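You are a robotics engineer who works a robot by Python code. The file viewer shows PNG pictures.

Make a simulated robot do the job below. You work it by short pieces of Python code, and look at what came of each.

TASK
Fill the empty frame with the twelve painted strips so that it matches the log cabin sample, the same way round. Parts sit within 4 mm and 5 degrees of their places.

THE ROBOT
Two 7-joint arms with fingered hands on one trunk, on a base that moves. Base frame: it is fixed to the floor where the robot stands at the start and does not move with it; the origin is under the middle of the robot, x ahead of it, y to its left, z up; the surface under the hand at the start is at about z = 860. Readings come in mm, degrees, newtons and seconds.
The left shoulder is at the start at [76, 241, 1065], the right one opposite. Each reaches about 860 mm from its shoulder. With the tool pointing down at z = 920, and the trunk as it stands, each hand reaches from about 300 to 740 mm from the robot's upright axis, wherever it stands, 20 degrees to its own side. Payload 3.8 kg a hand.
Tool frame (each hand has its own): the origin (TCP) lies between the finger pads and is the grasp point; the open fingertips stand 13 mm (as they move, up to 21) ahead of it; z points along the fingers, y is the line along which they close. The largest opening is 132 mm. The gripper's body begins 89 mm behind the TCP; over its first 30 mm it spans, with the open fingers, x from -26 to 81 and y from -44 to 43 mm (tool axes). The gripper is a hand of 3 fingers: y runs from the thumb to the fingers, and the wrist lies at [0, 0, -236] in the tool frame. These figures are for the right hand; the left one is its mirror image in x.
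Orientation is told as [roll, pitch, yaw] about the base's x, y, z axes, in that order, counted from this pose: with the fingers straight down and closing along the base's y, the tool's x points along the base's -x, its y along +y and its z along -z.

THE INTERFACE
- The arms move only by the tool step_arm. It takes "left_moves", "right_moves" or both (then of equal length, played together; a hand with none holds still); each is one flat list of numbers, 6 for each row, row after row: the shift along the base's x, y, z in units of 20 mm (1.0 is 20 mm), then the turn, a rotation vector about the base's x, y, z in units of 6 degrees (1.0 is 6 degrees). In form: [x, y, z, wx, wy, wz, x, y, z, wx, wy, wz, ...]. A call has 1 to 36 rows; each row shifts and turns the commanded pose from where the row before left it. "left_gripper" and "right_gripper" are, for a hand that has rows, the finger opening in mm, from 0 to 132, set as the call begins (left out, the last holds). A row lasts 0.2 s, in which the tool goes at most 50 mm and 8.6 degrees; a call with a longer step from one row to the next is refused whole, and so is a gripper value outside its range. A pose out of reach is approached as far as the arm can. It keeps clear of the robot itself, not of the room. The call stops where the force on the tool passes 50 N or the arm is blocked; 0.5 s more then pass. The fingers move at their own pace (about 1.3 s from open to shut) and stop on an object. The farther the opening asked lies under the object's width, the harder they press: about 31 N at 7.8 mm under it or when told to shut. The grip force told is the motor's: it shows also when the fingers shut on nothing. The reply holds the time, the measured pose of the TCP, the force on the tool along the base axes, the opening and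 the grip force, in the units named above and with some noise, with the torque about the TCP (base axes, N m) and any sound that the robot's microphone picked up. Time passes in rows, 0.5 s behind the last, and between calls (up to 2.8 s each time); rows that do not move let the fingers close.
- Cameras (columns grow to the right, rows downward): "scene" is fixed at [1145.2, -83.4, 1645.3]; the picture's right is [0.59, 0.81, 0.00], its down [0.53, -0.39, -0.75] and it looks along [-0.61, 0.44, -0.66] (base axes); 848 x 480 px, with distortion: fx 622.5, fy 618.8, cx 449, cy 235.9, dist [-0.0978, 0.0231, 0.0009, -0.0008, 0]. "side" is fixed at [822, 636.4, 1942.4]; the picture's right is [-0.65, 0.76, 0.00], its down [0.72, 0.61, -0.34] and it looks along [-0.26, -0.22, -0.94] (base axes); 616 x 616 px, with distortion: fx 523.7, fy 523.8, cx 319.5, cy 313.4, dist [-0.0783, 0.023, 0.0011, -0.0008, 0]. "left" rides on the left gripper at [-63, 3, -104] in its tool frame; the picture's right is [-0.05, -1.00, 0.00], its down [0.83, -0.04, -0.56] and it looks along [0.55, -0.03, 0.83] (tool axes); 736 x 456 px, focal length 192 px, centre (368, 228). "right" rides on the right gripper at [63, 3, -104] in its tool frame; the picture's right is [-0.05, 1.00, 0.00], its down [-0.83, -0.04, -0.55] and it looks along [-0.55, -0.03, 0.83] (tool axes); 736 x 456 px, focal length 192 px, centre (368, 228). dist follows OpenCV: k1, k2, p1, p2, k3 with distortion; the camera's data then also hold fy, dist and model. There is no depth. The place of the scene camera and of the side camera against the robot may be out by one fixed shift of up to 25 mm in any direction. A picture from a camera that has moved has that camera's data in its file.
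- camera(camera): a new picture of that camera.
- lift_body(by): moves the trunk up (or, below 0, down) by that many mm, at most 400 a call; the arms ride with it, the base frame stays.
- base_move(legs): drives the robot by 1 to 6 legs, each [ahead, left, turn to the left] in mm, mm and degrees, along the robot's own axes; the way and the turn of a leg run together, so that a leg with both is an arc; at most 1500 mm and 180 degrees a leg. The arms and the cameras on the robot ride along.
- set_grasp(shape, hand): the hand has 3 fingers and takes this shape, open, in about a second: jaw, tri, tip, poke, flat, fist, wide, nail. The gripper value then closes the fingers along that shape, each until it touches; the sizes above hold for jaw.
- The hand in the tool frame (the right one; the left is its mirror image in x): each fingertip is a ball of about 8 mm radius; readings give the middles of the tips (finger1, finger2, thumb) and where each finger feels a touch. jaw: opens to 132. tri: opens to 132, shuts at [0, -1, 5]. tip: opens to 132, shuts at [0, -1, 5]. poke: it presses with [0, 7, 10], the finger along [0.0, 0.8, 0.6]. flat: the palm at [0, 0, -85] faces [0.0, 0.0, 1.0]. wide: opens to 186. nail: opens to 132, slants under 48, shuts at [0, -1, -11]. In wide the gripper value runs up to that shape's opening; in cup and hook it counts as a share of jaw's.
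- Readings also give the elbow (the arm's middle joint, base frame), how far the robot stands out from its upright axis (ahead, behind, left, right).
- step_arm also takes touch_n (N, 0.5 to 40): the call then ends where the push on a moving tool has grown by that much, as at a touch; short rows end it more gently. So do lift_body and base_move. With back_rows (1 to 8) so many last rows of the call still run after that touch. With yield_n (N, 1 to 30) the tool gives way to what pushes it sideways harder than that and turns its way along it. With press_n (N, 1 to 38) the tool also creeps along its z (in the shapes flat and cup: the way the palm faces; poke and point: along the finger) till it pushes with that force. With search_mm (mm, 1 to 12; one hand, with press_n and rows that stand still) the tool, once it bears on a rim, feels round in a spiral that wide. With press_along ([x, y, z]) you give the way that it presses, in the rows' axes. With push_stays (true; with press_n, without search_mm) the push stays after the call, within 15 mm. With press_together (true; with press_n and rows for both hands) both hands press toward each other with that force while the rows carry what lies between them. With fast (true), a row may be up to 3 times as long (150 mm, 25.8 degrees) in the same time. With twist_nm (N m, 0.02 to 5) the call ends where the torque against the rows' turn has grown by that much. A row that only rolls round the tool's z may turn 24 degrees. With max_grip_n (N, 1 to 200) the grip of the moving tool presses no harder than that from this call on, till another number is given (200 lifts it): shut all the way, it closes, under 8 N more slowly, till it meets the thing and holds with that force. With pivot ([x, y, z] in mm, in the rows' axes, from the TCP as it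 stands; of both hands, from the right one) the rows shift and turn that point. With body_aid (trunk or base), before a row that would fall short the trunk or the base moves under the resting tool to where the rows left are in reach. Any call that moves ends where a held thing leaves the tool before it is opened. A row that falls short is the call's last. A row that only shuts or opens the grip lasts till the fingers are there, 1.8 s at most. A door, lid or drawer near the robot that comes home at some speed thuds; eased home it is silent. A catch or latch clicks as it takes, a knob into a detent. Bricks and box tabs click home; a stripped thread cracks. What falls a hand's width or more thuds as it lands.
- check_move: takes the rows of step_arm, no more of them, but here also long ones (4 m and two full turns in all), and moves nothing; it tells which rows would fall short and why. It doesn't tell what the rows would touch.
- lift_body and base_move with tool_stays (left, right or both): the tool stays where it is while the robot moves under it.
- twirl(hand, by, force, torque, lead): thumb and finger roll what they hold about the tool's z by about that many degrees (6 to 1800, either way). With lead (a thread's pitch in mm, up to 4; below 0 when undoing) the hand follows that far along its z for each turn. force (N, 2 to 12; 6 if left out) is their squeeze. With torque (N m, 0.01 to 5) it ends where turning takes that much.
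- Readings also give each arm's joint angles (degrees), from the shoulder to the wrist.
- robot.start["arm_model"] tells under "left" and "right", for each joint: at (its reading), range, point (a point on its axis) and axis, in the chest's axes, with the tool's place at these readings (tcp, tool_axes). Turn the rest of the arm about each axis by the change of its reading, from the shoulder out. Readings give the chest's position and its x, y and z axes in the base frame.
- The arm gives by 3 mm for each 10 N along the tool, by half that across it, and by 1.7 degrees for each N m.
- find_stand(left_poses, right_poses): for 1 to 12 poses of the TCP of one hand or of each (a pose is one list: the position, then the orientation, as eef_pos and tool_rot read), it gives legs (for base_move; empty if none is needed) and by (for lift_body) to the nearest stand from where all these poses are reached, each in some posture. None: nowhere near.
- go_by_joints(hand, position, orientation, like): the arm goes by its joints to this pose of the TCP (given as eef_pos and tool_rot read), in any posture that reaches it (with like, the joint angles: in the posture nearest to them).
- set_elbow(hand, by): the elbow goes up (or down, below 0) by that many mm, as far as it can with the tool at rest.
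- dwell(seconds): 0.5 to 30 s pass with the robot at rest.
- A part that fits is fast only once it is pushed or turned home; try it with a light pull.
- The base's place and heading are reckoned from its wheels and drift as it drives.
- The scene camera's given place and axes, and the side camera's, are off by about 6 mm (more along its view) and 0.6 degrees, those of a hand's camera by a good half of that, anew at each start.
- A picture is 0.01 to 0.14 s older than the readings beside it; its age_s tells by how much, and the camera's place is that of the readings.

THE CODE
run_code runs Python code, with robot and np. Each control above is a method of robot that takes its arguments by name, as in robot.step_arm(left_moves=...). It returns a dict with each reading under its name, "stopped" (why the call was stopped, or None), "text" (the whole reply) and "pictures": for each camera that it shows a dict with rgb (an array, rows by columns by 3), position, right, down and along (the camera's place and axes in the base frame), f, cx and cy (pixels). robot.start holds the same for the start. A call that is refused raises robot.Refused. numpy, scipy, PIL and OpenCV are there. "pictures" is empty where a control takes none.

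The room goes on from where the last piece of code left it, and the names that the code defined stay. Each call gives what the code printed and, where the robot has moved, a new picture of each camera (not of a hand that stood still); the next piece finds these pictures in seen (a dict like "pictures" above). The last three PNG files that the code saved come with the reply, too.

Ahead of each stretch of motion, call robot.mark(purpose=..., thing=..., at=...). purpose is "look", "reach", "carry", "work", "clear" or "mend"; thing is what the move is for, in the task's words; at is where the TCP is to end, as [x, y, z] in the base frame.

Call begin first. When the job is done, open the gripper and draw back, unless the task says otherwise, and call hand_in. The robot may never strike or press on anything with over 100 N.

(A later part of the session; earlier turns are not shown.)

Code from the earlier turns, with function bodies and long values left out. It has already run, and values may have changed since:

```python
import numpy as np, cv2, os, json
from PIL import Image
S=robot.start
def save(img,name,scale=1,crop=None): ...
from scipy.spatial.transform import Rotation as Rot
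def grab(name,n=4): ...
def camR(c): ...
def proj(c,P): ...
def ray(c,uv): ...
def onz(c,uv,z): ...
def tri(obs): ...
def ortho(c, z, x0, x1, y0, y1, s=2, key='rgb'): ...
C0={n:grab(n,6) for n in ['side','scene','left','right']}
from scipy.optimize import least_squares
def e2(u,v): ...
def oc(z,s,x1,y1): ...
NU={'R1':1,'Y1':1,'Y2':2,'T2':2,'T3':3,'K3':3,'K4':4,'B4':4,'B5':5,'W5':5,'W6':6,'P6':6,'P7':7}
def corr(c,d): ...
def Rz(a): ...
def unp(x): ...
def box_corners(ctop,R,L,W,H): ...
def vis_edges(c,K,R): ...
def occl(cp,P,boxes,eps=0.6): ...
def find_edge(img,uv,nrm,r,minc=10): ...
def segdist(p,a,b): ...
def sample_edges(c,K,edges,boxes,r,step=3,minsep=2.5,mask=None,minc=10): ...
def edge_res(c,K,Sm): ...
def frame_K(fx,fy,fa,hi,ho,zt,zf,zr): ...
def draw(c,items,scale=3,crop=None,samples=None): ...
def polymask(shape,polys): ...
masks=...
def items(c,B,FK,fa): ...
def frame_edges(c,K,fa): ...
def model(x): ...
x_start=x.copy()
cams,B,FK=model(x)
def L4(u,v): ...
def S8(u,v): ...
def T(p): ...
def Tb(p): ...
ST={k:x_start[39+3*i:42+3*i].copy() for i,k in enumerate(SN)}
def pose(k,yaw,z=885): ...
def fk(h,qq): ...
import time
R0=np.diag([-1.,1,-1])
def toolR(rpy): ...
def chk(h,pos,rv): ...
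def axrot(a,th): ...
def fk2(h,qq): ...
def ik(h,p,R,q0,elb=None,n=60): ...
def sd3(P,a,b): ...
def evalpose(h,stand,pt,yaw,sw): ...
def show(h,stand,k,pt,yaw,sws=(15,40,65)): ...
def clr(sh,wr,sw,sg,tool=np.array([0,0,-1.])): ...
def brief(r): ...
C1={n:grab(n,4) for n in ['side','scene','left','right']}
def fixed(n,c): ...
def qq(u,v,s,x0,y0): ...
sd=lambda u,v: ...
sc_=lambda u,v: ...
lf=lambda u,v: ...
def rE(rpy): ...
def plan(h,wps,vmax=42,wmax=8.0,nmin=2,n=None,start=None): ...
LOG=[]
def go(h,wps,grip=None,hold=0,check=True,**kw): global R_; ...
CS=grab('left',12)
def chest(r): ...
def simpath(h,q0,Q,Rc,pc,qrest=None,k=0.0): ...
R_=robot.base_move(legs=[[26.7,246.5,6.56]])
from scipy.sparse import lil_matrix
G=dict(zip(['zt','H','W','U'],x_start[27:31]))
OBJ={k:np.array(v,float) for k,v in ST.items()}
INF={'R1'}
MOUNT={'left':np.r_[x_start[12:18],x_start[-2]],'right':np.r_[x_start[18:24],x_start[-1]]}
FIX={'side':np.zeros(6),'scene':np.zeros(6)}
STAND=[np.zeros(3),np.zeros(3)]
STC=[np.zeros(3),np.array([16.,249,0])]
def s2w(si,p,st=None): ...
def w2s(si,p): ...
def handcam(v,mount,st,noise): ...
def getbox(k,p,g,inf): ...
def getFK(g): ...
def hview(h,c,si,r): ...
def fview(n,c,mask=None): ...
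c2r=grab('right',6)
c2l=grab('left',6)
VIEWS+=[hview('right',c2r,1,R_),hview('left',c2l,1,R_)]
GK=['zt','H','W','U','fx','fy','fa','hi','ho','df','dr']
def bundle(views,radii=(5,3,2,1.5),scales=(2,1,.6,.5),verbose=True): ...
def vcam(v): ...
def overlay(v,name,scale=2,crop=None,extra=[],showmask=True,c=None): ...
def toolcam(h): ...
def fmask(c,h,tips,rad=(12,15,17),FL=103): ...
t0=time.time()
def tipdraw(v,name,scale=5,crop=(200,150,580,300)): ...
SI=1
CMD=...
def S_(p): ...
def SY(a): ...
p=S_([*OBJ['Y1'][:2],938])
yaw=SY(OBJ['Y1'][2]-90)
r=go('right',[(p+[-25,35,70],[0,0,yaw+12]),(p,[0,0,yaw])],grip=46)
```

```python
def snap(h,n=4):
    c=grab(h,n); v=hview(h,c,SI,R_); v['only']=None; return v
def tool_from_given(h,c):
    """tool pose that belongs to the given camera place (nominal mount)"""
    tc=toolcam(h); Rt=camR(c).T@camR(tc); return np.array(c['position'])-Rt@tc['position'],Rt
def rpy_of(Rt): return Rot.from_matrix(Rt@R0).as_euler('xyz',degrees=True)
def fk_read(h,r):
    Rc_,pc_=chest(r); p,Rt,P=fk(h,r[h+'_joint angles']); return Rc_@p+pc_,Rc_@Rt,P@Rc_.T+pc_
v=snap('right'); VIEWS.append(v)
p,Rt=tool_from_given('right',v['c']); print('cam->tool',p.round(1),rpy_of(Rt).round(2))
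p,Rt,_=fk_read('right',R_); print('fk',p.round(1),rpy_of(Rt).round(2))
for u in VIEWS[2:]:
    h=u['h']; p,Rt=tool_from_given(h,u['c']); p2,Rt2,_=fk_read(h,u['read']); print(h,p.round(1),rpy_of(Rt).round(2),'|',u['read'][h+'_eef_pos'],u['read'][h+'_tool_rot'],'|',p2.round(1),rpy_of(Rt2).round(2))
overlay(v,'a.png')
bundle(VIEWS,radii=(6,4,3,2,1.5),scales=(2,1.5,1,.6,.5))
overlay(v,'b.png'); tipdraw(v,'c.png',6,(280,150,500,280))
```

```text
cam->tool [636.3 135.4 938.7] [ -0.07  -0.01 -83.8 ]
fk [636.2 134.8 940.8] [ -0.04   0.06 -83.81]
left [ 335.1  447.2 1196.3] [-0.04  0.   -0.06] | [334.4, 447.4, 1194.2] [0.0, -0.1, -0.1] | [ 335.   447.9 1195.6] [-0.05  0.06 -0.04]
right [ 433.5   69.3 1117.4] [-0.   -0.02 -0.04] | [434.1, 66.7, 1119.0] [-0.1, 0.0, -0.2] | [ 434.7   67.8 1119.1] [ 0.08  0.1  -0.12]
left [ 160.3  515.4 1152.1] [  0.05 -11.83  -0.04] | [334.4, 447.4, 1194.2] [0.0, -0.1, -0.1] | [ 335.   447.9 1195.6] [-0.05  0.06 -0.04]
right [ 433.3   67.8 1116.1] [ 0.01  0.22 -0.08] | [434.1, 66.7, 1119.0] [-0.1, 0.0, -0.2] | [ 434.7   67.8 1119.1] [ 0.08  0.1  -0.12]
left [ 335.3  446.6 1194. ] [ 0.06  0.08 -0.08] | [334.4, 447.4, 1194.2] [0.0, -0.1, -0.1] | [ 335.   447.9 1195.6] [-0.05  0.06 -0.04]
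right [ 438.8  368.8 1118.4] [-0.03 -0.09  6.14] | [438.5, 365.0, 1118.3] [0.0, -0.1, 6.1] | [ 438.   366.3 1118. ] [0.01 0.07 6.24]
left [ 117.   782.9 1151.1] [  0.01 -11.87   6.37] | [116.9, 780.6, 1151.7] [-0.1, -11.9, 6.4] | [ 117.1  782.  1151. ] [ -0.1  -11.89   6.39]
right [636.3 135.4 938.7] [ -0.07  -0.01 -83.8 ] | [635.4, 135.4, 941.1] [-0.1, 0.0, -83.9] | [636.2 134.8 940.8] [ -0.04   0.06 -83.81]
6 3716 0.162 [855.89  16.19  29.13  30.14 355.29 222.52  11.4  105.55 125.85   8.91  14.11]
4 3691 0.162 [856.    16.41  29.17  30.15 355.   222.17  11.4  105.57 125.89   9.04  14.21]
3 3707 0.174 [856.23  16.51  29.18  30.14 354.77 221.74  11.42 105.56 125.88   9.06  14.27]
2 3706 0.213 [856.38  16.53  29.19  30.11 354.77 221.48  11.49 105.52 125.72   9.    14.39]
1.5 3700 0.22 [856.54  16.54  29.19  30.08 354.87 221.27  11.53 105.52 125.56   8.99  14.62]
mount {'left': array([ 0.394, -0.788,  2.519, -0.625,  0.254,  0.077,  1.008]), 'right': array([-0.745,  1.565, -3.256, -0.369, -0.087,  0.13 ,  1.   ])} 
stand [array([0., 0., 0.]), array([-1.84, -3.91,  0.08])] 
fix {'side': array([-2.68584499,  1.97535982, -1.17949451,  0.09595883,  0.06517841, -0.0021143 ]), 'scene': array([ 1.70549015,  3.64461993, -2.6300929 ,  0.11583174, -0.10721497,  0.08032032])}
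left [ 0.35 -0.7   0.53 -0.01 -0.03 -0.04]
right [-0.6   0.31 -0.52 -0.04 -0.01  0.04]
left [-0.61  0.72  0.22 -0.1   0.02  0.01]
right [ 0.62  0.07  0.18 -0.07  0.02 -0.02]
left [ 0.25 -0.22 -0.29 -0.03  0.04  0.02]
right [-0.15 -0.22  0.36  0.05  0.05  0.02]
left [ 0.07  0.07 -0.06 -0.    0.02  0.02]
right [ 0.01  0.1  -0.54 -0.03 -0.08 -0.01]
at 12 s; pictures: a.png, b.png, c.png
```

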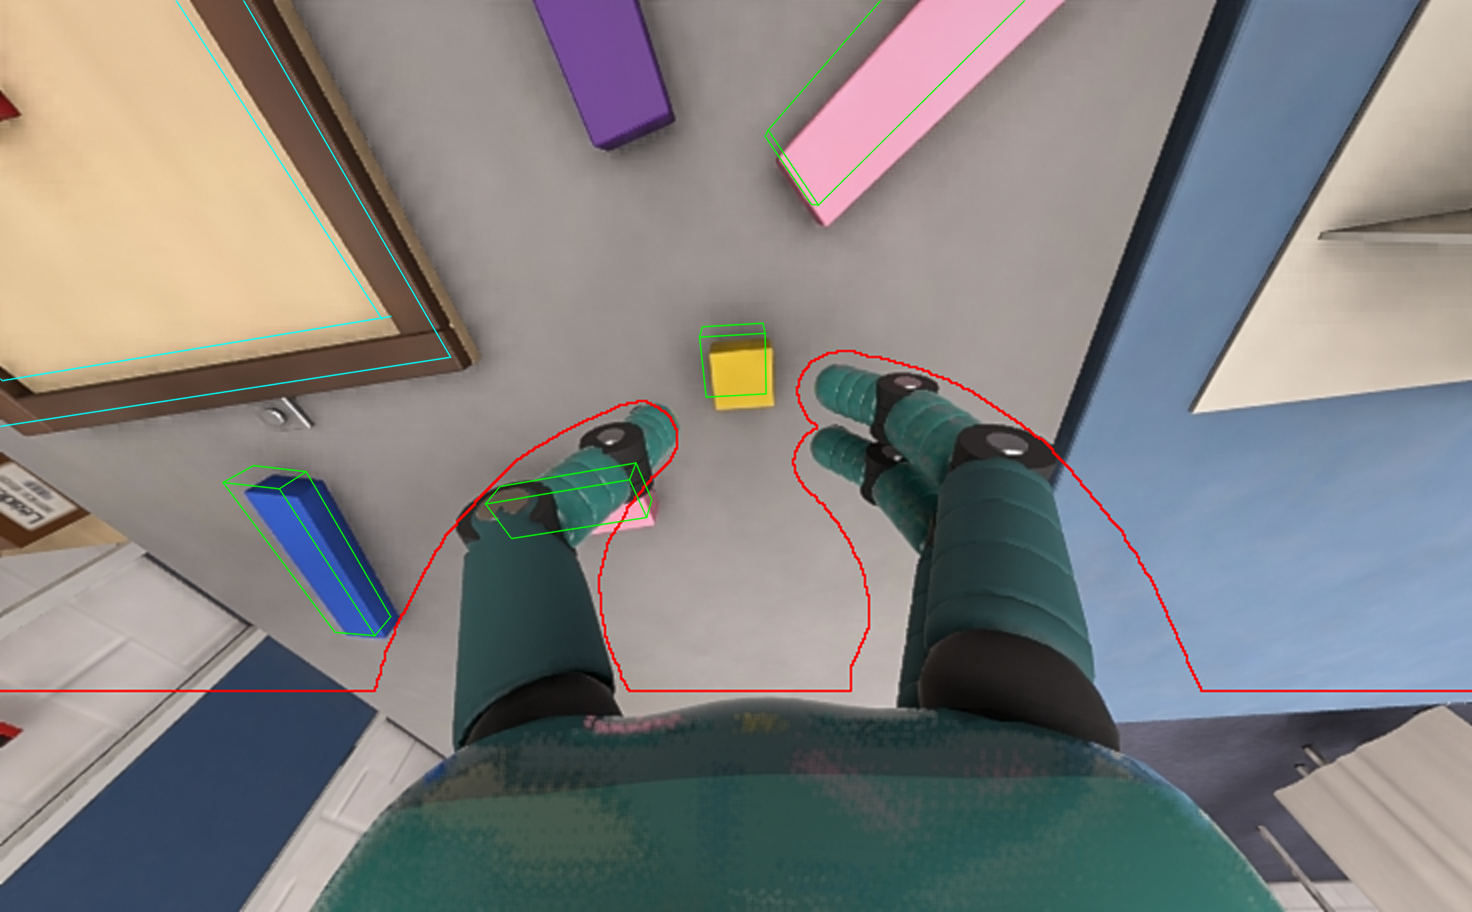

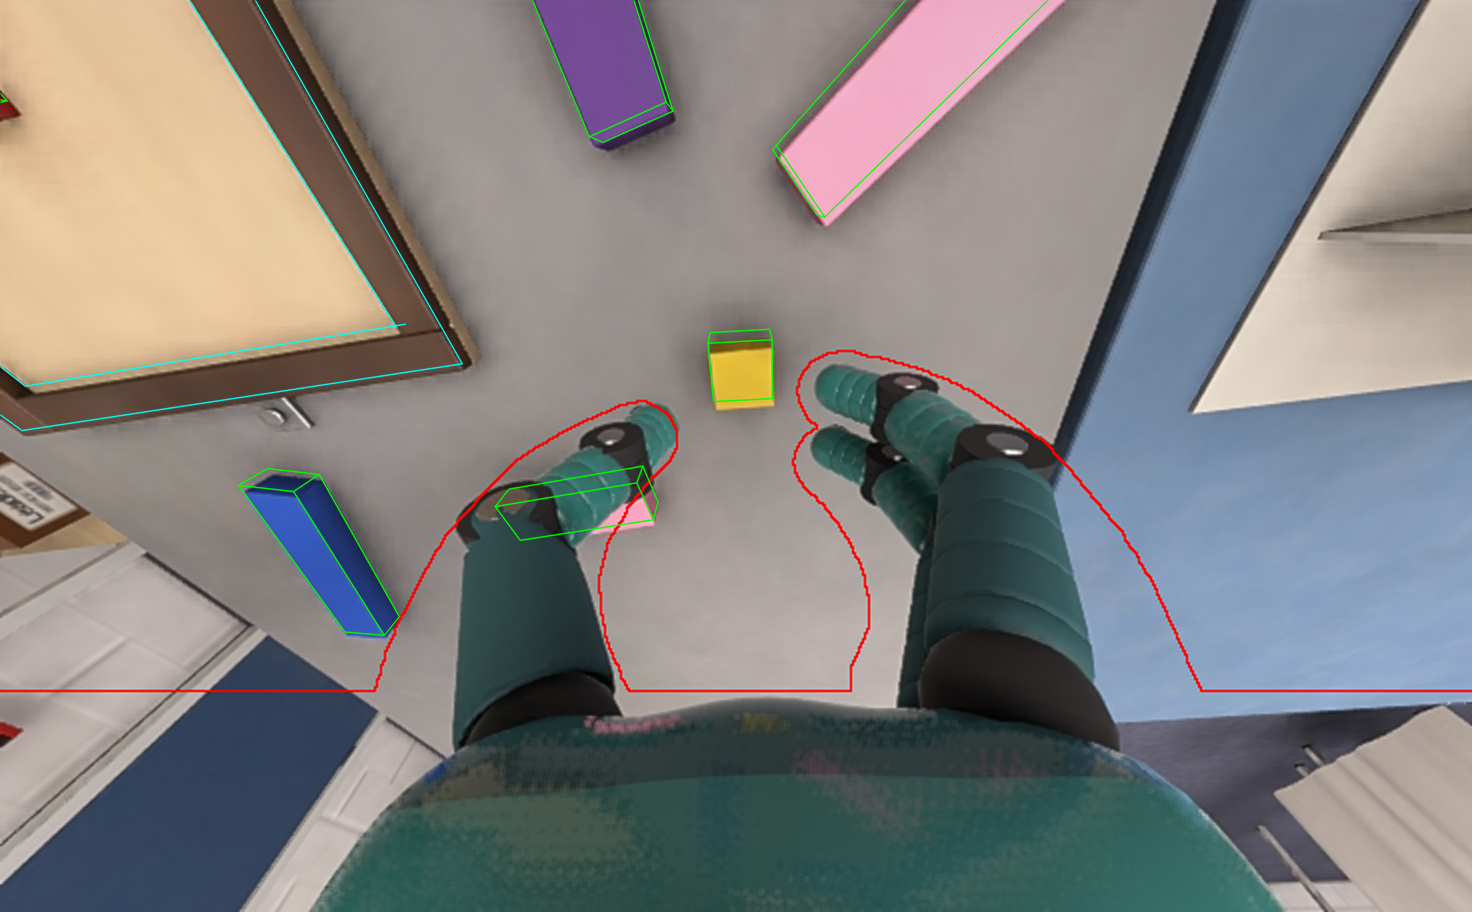

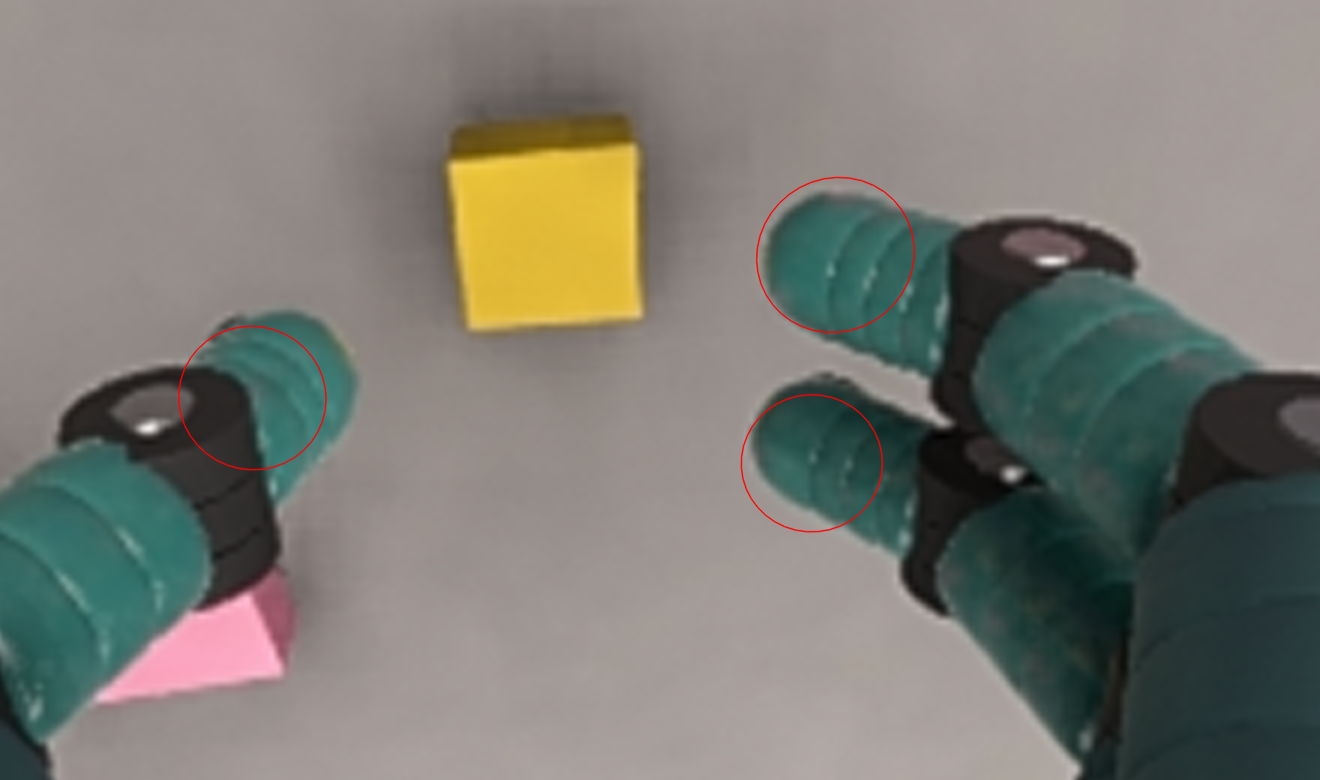

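```python
def edge_points(c,K,edges,boxes,step=3,minsep=2.5,mask=None,trim=2.5):
    """visible sample points: list of (i,j,t,uv,normal)"""
    H,W=c['rgb'].shape[:2]; dep=(K-c['position'])@c['along']; segs=[]
    for e in edges:
        i,j=e[:2]; t0,t1=0.,1.
        if dep[i]<25 and dep[j]<25: continue
        if dep[i]<25: t0=(25-dep[i])/(dep[j]-dep[i])
        if dep[j]<25: t1=(25-dep[i])/(dep[j]-dep[i])
        a,b=proj(c,[K[i]+t0*(K[j]-K[i]),K[i]+t1*(K[j]-K[i])]); segs.append((i,j,t0,t1,a,b))
    out=[]
    for si,(i,j,t0,t1,a,b) in enumerate(segs):
        l=np.linalg.norm(a-b)
        if l<2*trim+2: continue
        n=int(max((l-2*trim)//step,1)); s=np.linspace(trim/l,1-trim/l,n) if n>1 else np.array([.5])
        d0=dep[i]+t0*(dep[j]-dep[i]); d1=dep[i]+t1*(dep[j]-dep[i]); t=t0+(t1-t0)*(s*d0/(s*d0+(1-s)*d1))
        P=K[i]+t[:,None]*(K[j]-K[i]); uv=proj(c,P)
        ok=(uv[:,0]>4)&(uv[:,0]<W-5)&(uv[:,1]>4)&(uv[:,1]<H-5)
        if not ok.any(): continue
        t,P,uv=t[ok],P[ok],uv[ok]
        d=proj(c,P+0.002*(K[j]-K[i]))-uv; d/=np.linalg.norm(d,axis=1)[:,None]; nr=np.c_[-d[:,1],d[:,0]]
        ok=~occl(c['position'],P,boxes)
        for sj,sg in enumerate(segs):
            if sj!=si: ok&=segdist(uv,sg[4],sg[5])>minsep*.95
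        if mask is not None: ok&=~mask[uv[:,1].round().astype(int),uv[:,0].round().astype(int)]
        idx=np.where(ok)[0]
        if len(idx)>45: idx=idx[np.linspace(0,len(idx)-1,45).astype(int)]
        if len(idx): out.append(np.c_[np.full(len(idx),i),np.full(len(idx),j),t[idx],uv[idx],nr[idx]])
    return np.concatenate(out) if out else np.zeros((0,7))
def sample_edges(c,K,edges,boxes,r,step=3,minsep=2.5,mask=None,minc=10):
    E=edge_points(c,K,edges,boxes,step,minsep,mask)
    if not len(E): return []
    off,g,_=find_edge(c['imf'],E[:,3:5],E[:,5:7],r,minc); E[:,3:5]+=off[:,None]*E[:,5:7]
    return list(E[g])
def E3(K,E): return K[E[:,0].astype(int)]+E[:,2:3]*(K[E[:,1].astype(int)]-K[E[:,0].astype(int)])
def grads(c,sig=1.0):
    im=cv2.GaussianBlur(np.sqrt(c['imf']*255).astype(np.float32),(0,0),sig)
    return cv2.Sobel(im,-1,1,0,ksize=1)/2,cv2.Sobel(im,-1,0,1,ksize=1)/2
def coarse(c,P,N,rng=(10,10,8),step=1.5,gr=None):
    """best shift of the points P (world) for the edge score"""
    gx,gy=gr or grads(c); H,W=gx.shape[:2]
    if len(P)>500: i=np.linspace(0,len(P)-1,500).astype(int); P,N=P[i],N[i]
    D=np.stack(np.meshgrid(*[np.arange(-np.floor(r/step),np.floor(r/step)+1)*step for r in rng],indexing='ij'),-1).reshape(-1,3)
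    uv=proj(c,(P[None]+D[:,None]).reshape(-1,3)); u=np.clip(uv[:,0].round().astype(int),0,W-1); w=np.clip(uv[:,1].round().astype(int),0,H-1)
    Nn=np.tile(N,(len(D),1)); g=np.linalg.norm(gx[w,u]*Nn[:,:1]+gy[w,u]*Nn[:,1:],axis=1)
    sc=np.tanh(g/12).reshape(len(D),-1).mean(1); b=sc.argmax(); return D[b],sc[b]
def scene_parts(c,skip=(),extra_occ=[]):
    B={k:getbox(k,OBJ[k],G,k in INF) for k in OBJ if k not in skip}; out={}
    for k in B:
        K=box_corners(*B[k]); out[k]=(K,vis_edges(c,K,B[k][1]),[B[q] for q in B if q!=k]+extra_occ)
    FK=getFK(G); out['F']=(FK,frame_edges(c,FK,G['fa']),list(B.values())+extra_occ)
    return out
def coarse_view(v,**kw):
    c=vcam(v); P=[];N=[]
    for k,(K,E,oc) in scene_parts(c).items():
        e=edge_points(c,K,E,oc,4,mask=v['mask']); P.append(E3(K,e)); N.append(e[:,5:7])
    d,s=coarse(c,np.concatenate(P),np.concatenate(N),**kw); v['noise'][:3]+=camR(c)@(-d); return d,s
v['noise'][:]=0; print(coarse_view(v))
overlay(v,'a.png')
bundle(VIEWS,radii=(2.5,2,1.5,1.5),scales=(1,.7,.5,.5))
overlay(v,'b.png'); tipdraw(v,'c.png',6,(280,150,500,280))
```

```text
(array([ 1.5, -3. ,  0. ]), np.float64(0.9519279619983132))
2.5 3936 0.143 [856.    16.58  29.18  30.14 353.97 220.45  11.44 105.93 125.67   8.66  14.72]
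2 3925 0.177 [856.23  16.59  29.19  30.11 353.96 220.22  11.48 105.88 125.57   8.73  14.87]
1.5 3911 0.215 [856.43  16.6   29.18  30.08 354.07 220.01  11.5  105.82 125.45   8.74  14.96]
1.5 3909 0.214 [856.45  16.59  29.18  30.08 354.07 220.01  11.5  105.83 125.45   8.71  14.97]
mount {'left': array([ 0.757, -0.385,  2.638, -0.649,  0.277,  0.153,  1.008]), 'right': array([-2.34 ,  1.17 , -3.437, -0.315, -0.104,  0.168,  0.999])} 
stand [array([0., 0., 0.]), array([-1.83, -3.13,  0.09])] 
fix {'side': array([-2.14846819,  0.68742142, -2.13494485,  0.0807167 ,  0.01294407,  0.04723682]), 'scene': array([-0.71519974,  3.00249981, -4.54423623,  0.07642724, -0.04717922,  0.08725303])}
left [ 0.38 -0.67  0.49 -0.01 -0.03 -0.03]
right [-0.55  0.4  -0.64 -0.06 -0.01  0.04]
left [-0.6   0.76  0.26 -0.11  0.03  0.01]
right [ 0.64  0.17  0.06 -0.08  0.02 -0.02]
left [ 0.28 -0.23 -0.28 -0.03  0.04  0.03]
right [-0.37 -0.06  0.34  0.02  0.02  0.02]
left [ 0.07  0.09 -0.05 -0.01  0.02  0.03]
right [-0.09 -0.32 -0.32  0.05 -0.05 -0.01]
at 12 s; pictures: a.png, b.png, c.png
```

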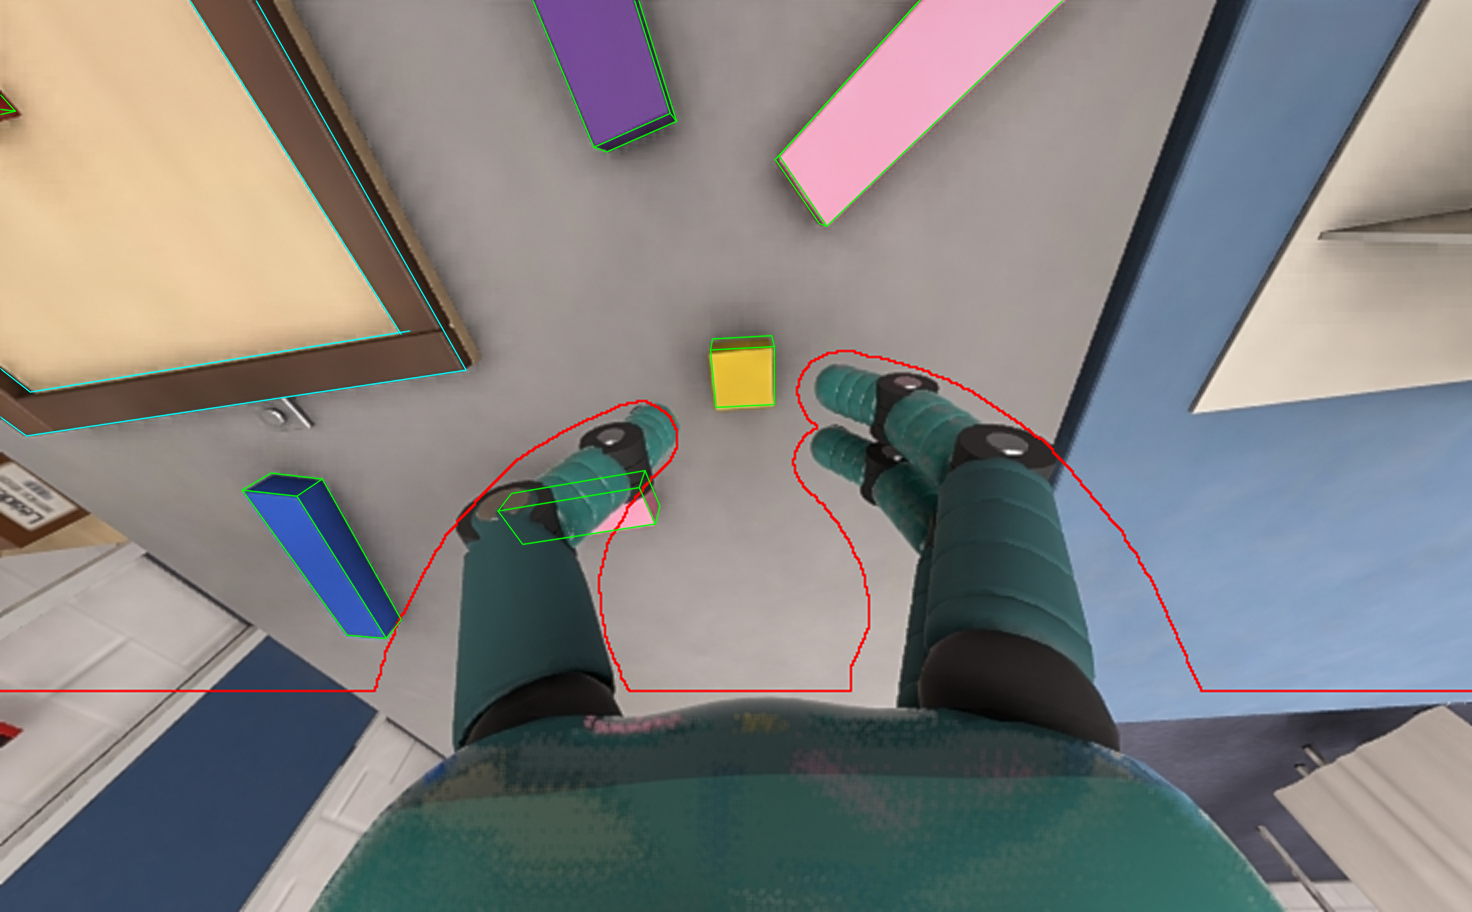

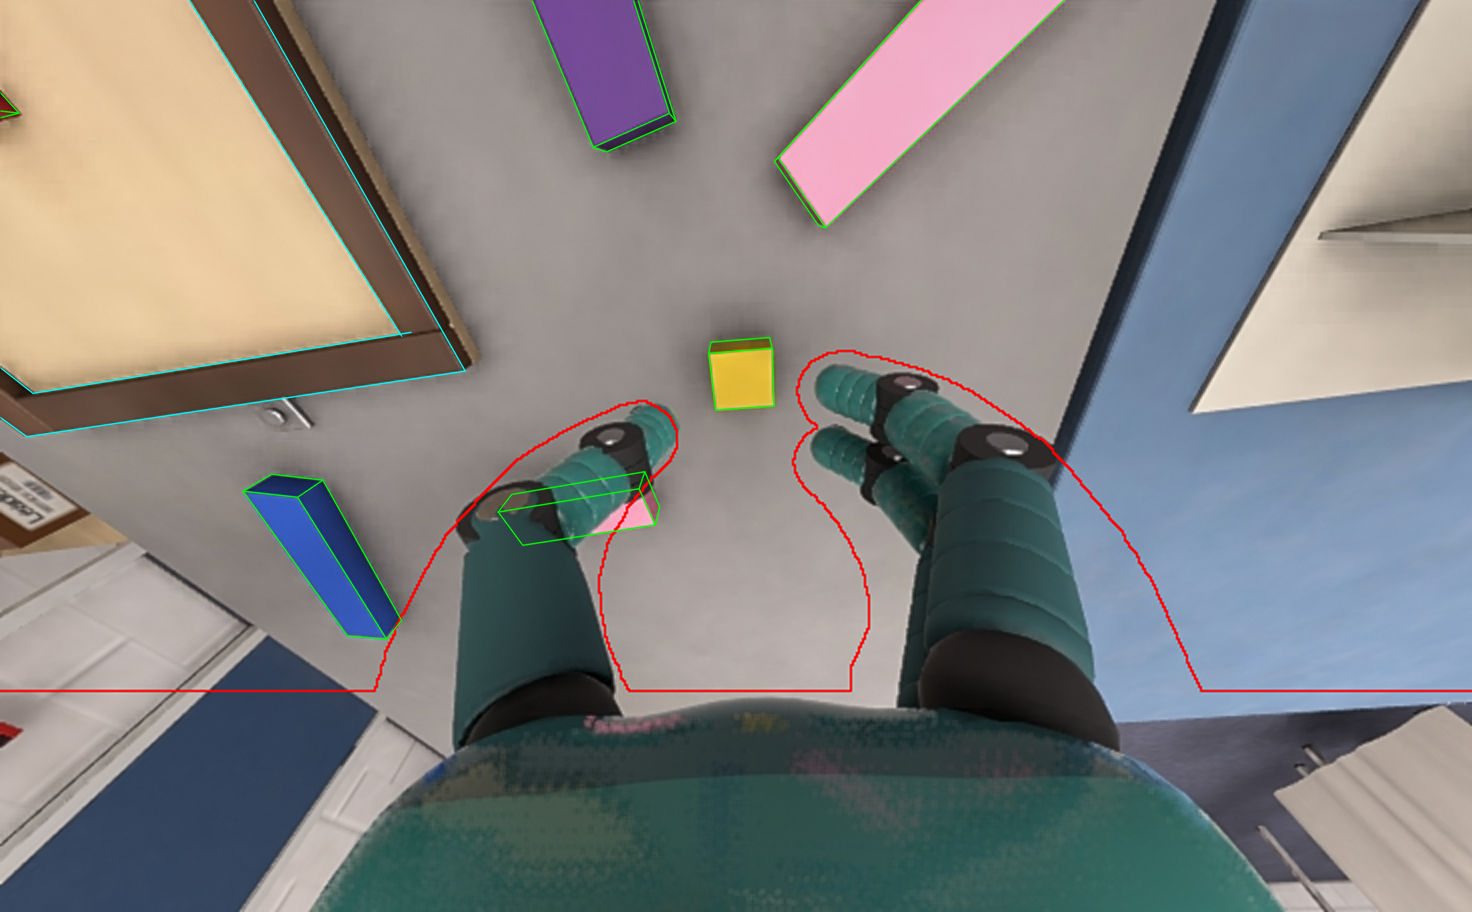

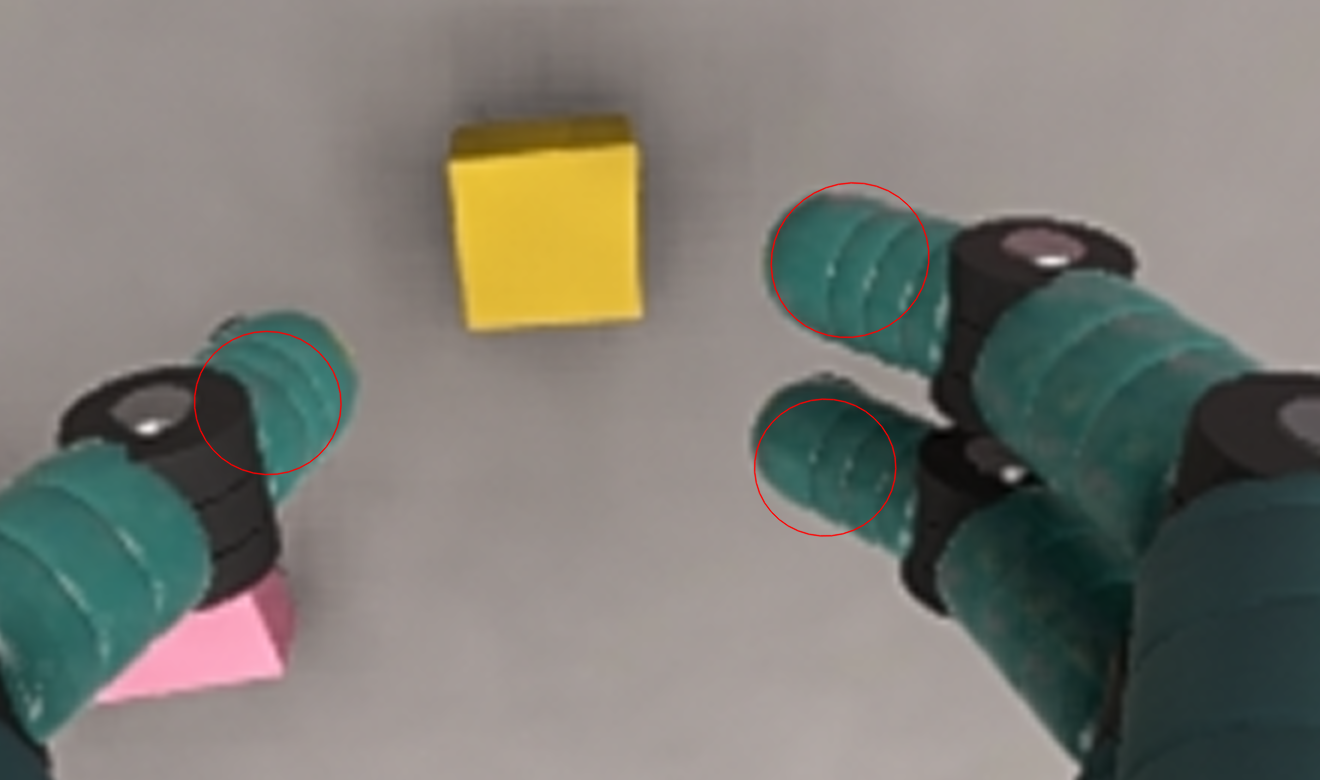

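```python
TIPOBS=[('right',[12.4,31,5],qq(835,262,6,280,150)),('right',[-12.4,31,4.8],qq(812,437,6,280,150)),('right',[0,-32.3,3.8],qq(283,385,6,280,150)),('right',[0,-32.3,3.8],qq(283,385,6,280,150)),
('left',[-12.2,74,4.8],qq(355,168,4,150,150)),('left',[12.1,74.4,5.2],qq(405,297,4,150,150)),('left',[0,-75.2,3.8],qq(1325,280,4,150,150)),('left',[0,-75.2,3.8],qq(1325,280,4,150,150))]
def tcam(h,m=None):
    m=MOUNT[h] if m is None else m
    c=corr(toolcam(h),m[:6]); c['f']=192.3*m[6]; return c
def tipres(h,m): 
    r=np.array([proj(tcam(h,m),p)[0]-uv for hh,p,uv in TIPOBS if hh==h]); return r.mean(0)/0.7
def bundle(views,radii=(2,1.5),scales=(.7,.5),verbose=True):
    hv=[v for v in views if v['h'] in MOUNT]; ON=list(OBJ0)
    x=np.r_[[G[k] for k in GK],FIX['side'],FIX['scene'],MOUNT['left'],MOUNT['right'],np.concatenate(STAND[1:]),np.concatenate([OBJ0[k] for k in ON]),np.concatenate([v['noise'] for v in hv])]
    iF={'side':11,'scene':17}; iM={'left':23,'right':30}; iS=37; iO=iS+3*(len(STAND)-1); iV=iO+3*len(ON)
    def un(x):
        g=dict(zip(GK,x[:11])); B={k:getbox(k[:2],x[iO+3*i:iO+3*i+3],g,k=='R1' or len(k)>2) for i,k in enumerate(ON)}; cs=[]; j=0
        for v in views:
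            if v['h'] in FIX: cs.append(corr(v['c'],x[iF[v['h']]:][:6]))
            else:
                st=np.zeros(3) if v['si']==0 else x[iS+3*(v['si']-1):][:3]
                cs.append(handcam(v,x[iM[v['h']]:][:7],st,x[iV+6*j:][:6])); j+=1
        return g,B,cs
    from scipy.optimize._numdiff import approx_derivative, group_columns
    for r,sc in zip(radii,scales):
        g,B,cs=un(x); FK=getFK(g); Sm=[]; j=0
        for vi,(v,c) in enumerate(zip(views,cs)):
            if v['h'] in FIX: ci=list(range(iF[v['h']],iF[v['h']]+6))
            else:
                ci=list(range(iM[v['h']],iM[v['h']]+7))+list(range(iV+6*j,iV+6*j+6))+(list(range(iS+3*v['si']-3,iS+3*v['si'])) if v['si'] else []); j+=1
            pres=v['present']
            for i,k in enumerate(ON+['F']):
                if (v.get('only') and k not in v['only']) or (k!='F' and k not in pres): continue
                if k=='F': s=sample_edges(c,FK,frame_edges(c,FK,g['fa']),[B[q] for q in pres],r,step=5,mask=v['mask'],minc=6); oi=[]
                else:
                    K=box_corners(*B[k]); s=sample_edges(c,K,vis_edges(c,K,B[k][1]),[B[q] for q in pres if q!=k],r,step=4,mask=v['mask']); oi=list(range(iO+3*i,iO+3*i+3))
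                if len(s): Sm.append((vi,k,np.array(s),ci+oi+list(range(11))))
        def f(x):
            g,B,cs=un(x); Ks={k:box_corners(*B[k]) for k in B}; Ks['F']=getFK(g)
            r=np.concatenate([edge_res(cs[vi],Ks[k],s) for vi,k,s,_ in Sm])/sc
            r=np.sign(r)*np.sqrt(np.log1p(r*r))*.5
            pr=[x[11:23]/np.tile([20,20,20,1,1,1],2)]+[(x[iM[h]:][:7]-[0,0,0,0,0,0,1])/[2.5,2.5,2.5,.3,.3,.3,.01] for h in iM]+[x[iS:iO]/np.tile([15,15,1.5],len(STAND)-1),x[iV:]/np.tile([.9,.9,.9,.1,.1,.1],len(hv))]
            return np.r_[r,np.concatenate(pr),tipres('left',x[23:30]),tipres('right',x[30:37])]
        n=sum(len(s[2]) for s in Sm); pidx=list(range(11,iO))+list(range(iV,len(x)))
        Sp=lil_matrix((n+len(pidx)+4,len(x)),dtype=int); o=0
        for _,_,s,ci in Sm:
            for cc in ci: Sp[o:o+len(s),cc]=1
            o+=len(s)
        for i,pi in enumerate(pidx): Sp[n+i,pi]=1
        Sp[-4:-2,23:30]=1; Sp[-2:,30:37]=1
        grp=group_columns(Sp)
        for it in range(4):
            f0=f(x); J=approx_derivative(f,x,method='2-point',abs_step=1e-4,f0=f0,sparsity=(Sp,grp)).toarray()
            x=x-np.linalg.solve(J.T@J+1e-4*np.eye(len(x)),J.T@f0)
        if verbose: print(r,n,np.round(np.sqrt(np.mean(f(x)[:n]**2)),3),x[:11].round(2))
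    G.update(dict(zip(GK,x[:11])))
    for n_ in FIX: FIX[n_]=x[iF[n_]:][:6].copy()
    for h in MOUNT: MOUNT[h]=x[iM[h]:][:7].copy()
    for i in range(1,len(STAND)): STAND[i]=x[iS+3*i-3:][:3].copy()
    for i,k in enumerate(ON): OBJ0[k]=x[iO+3*i:][:3].copy()
    for k in OBJ:
        if k not in INF or k=='R1': OBJ[k]=OBJ0[k].copy()
    for j,v in enumerate(hv): v['noise']=x[iV+6*j:][:6].copy()
    if verbose:
        print('mount',{h:MOUNT[h].round(3) for h in MOUNT},'\nstand',[s.round(2) for s in STAND],'tipres',f(x)[-4:].round(1))
        print([v['noise'][:3].round(1).tolist() for v in hv])
OBJ0={k:v_.copy() for k,v_ in OBJ.items()}
for u in VIEWS: u['present']=list(OBJ)
bundle(VIEWS)
def tool_world(h,c):
    tc=tcam(h); Rt=camR(c).T@camR(tc); return np.array(c['position'])-Rt@tc['position'],Rt
p,Rt=tool_world('right',vcam(v)); print('tool',p.round(1),rpy_of(Rt).round(2),'Y1',OBJ['Y1'].round(1),'top',G['zt']+G['H'])
print('Y1 top in tool',((np.r_[OBJ['Y1'][:2],G['zt']+G['H']]-p)@Rt).round(1))
```

```text
2 3929 0.173 [858.3   16.56  29.14  30.07 354.73 219.62  11.45 105.74 125.37   8.69  14.87]
1.5 3909 0.212 [858.57  16.57  29.15  30.05 354.72 219.54  11.48 105.71 125.31   8.72  14.94]
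mount {'left': array([ 1.414, -0.36 ,  1.594, -0.674,  0.296,  0.189,  1.006]), 'right': array([-2.524,  2.742, -4.602, -0.329, -0.124,  0.193,  0.999])} 
stand [array([0., 0., 0.]), array([-1.59, -3.34,  0.1 ])] tipres [ 0.1 -0.   0.1  0.4]
[[0.3, -0.7, 0.5], [-0.6, 0.4, -0.6], [-0.6, 0.7, 0.2], [0.6, 0.1, 0.1], [0.3, -0.1, -0.4], [-0.6, -0.3, 0.4], [0.1, 0.1, -0.1], [0.1, -0.5, -0.5]]
tool [634.8 134.  938.8] [ -0.1    0.03 -83.72] Y1 [634.8 124.5   7.6] top 875.140594612568
Y1 top in tool [-9.4 -0.9 63.7]
at 12 s; pictures: none, as the robot has not moved
```

```python
def unwrap(a,ref): return ref+((a-ref+180)%360-180)
def setcmd(h,p,Rt):
    e=rpy_of(Rt); e[2]=unwrap(e[2],CMD[h][1][2]); CMD[h]=[np.array(p),e]
def go(h,wps,grip=None,hold=0,check=True,pre=0,**kw):
    global R_
    pk={k:kw.pop(k) for k in('vmax','wmax','nmin','n') if k in kw}
    if wps: rows,Q=plan(h,wps,**pk)
    else: rows,Q=np.zeros((0,6)),np.r_[CMD[h][0],CMD[h][1]][None]
    Rs=Rz(STAND[SI][2]); rows=np.c_[rows[:,:3]@Rs,rows[:,3:]@Rs]
    rows=np.r_[np.zeros((pre,6)),rows,np.zeros((hold,6))]
    fl=[round(float(v),5) for v in rows.ravel()]
    if check and wps:
        t=robot.check_move(**{h+'_moves':fl})['text']
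        if 'fall short' in t.split('\n')[0]: print('NOT RUN:',t.split('\n')[0]); raise RuntimeError('not in reach')
    a={h+'_moves':fl}
    if grip is not None: a[h+'_gripper']=float(grip)
    R_=robot.step_arm(**a,**kw); LOG.append((h,Q[-1],{k:v for k,v in R_.items() if k!='pictures'}))
    CMD[h]=[Q[-1,:3].copy(),Q[-1,3:].copy()]
    if R_['stopped']: print('STOPPED',R_['stopped'])
    return R_
def one(h,r=None):
    r=r or R_
    print(f"t{r['time']}",h,r[h+'_eef_pos'],r[h+'_tool_rot'],'F',r[h+'_ft_force'],'w',r[h+'_width'],'g',r[h+'_grasp_force'],'tips',r[h+'_fingertips'],'\n     q',r[h+'_joint angles'],'elb',r[h+'_elbow'],{k:v for k,v in r.items() if ('touch' in k or 'sound' in k or 'heard' in k)})
def pnp(v,skip=(),extra_occ=[],co=True,rng=(7.5,7.5,6),verbose=True,wts={}):
    """camera pose in the world from the picture; pulls lightly to the reading"""
    if co:
        c=vcam(v); P=[];N=[]
        for k,(K,E,oc) in scene_parts(c,skip,extra_occ).items():
            e=edge_points(c,K,E,oc,4,mask=v['mask']); P.append(E3(K,e)); N.append(e[:,5:7])
        d,s=coarse(c,np.concatenate(P),np.concatenate(N),rng=rng); v['noise'][:3]+=camR(c)@(-d)
    else: d,s=0,0
    for r,sc in((3,1.),(2,.6),(1.5,.5)):
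        c=vcam(v); Sm=[]
        for k,(K,E,oc) in scene_parts(c,skip,extra_occ).items():
            e=sample_edges(c,K,E,oc,r,4,mask=v['mask'],minc=6)
            if len(e): Sm.append((k,K,np.array(e)))
        def f(x):
            c=handcam(v,MOUNT[v['h']],STAND[v['si']],x); r=np.concatenate([edge_res(c,K,e)*wts.get(k,1) for k,K,e in Sm])/sc
            return np.r_[np.sign(r)*np.sqrt(np.log1p(r*r))*.5,x/[2,2,2,.12,.12,.12]]
        v['noise']=least_squares(f,v['noise'],max_nfev=10).x
    c=vcam(v); p,Rt=tool_world(v['h'],c)
    if verbose: print('pnp',np.round(d,1),round(float(s),2),'noise',v['noise'].round(2),{k:(len(e),round(float(np.median(np.abs(edge_res(c,K,e)))),2)) for k,K,e in Sm},'\n  tool',p.round(2),rpy_of(Rt).round(2),'cmd',CMD[v['h']][0].round(2),CMD[v['h']][1].round(2))
    return p,Rt
setcmd('right',p,Rt)
yaw=OBJ['Y1'][2]-90; tp=np.r_[OBJ['Y1'][:2],0]
r=go('right',[(tp+[0,0,900],[0,0,yaw]),(tp+[0,0,877],[0,0,yaw])],vmax=20); one('right')
r=go('right',[(tp+[0,0,868],[0,0,yaw])],n=9,touch_n=2); one('right')
v=snap('right'); v['present']=list(OBJ); p,Rt=pnp(v); print('Y1 top in tool',((np.r_[OBJ['Y1'][:2],G['zt']+G['H']]-p)@Rt).round(1)); overlay(v,'a.png')
print(R_['text'])
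```

```text
t13.5 right [635.1, 124.4, 878.5] [0.0, 0.0, -82.5] F [0.3, 0.1, -0.1] w 44.8 g 0.0 tips [[12.7, 31.3, 5.4], [-12.8, 30.7, 4.4], [-0.1, -32.3, 3.7]] 
     q [86.5, 38.9, -75.8, 54.5, 89.5, -81.8, 31.7] elb [387.4, -39.5, 1154.9] {}
STOPPED stopped in row 6 (right hand): the force on the tool changed by as much as was asked; the commanded pose now lies on the row's line, as far along as the tool got
t15.2 right [636.0, 125.3, 873.7] [0.0, 0.0, -82.5] F [0.3, -0.1, 0.2] w 45.7 g 0.1 tips [[12.7, 31.3, 5.4], [-12.8, 30.7, 4.4], [-0.1, -32.3, 3.7]] 
     q [86.2, 38.5, -75.8, 53.9, 89.2, -81.5, 31.6] elb [387.4, -35.9, 1154.8] {}
pnp [0. 0. 0.] 0.9 noise [ 0.52 -0.8   0.09 -0.12 -0.11 -0.01] {'P7': (28, 0.72), 'K4': (77, 0.07), 'Y1': (46, 0.16), 'K3': (9, 0.25), 'B5': (88, 0.27), 'F': (148, 0.24)} 
  tool [634.75 124.43 873.3 ] [  0.05  -0.19 -82.42] cmd [634.85 124.55 868.  ] [  0.     0.   -82.35]
Y1 top in tool [ 0.1  0.1 -1.8]
time: 15.2
left_eef_pos: [116.8, 780.2, 1151.9]
left_tool_rot: [0.0, -11.9, 6.3]
left_ft_force: [0.7, 0.3, -0.5]
left_torque: [0.04, 0.01, -0.01]
left_width: 131.7
left_grasp_force: 0.0
left_shape: jaw
left_fingertips: [[-12.2, 73.8, 4.2], [12.1, 74.4, 5.5], [0.4, -75.3, 3.7]]
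left_joint angles: [-48.9, 74.5, 97.3, 120.7, -69.1, 115.1, -77.9]
left_elbow: [-166.6, 779.4, 1195.4]
right_eef_pos: [636.0, 125.3, 873.7]
right_tool_rot: [0.0, 0.0, -82.5]
right_ft_force: [0.3, -0.1, 0.2]
right_torque: [0.02, 0.0, 0.02]
right_width: 45.7
right_grasp_force: 0.1
right_shape: jaw
right_fingertips: [[12.7, 31.3, 5.4], [-12.8, 30.7, 4.4], [-0.1, -32.3, 3.7]]
right_joint angles: [86.2, 38.5, -75.8, 53.9, 89.2, -81.5, 31.6]
right_elbow: [387.4, -35.9, 1154.8]
right joints allow a turn about the tool's z of: [140.0, -200.0]
trunk travel left (down, up): [-475.0, 7.0]
robot x, y, heading: [16.0, 249.3, 6.3]
stands out: [670.0, 280.0, 609.0, 396.0]
chest position: [3.8, 249.8, 1178.4]
chest axes: [[0.9818, 0.1074, -0.1564], [-0.1087, 0.9941, 0.0], [0.1554, 0.017, 0.9877]]
stopped in row 6 (right hand): the force on the tool changed by as much as was asked; the commanded pose now lies on the row's line, as far along as the tool got
at 15 s; pictures: scene, right, side, a.png
```

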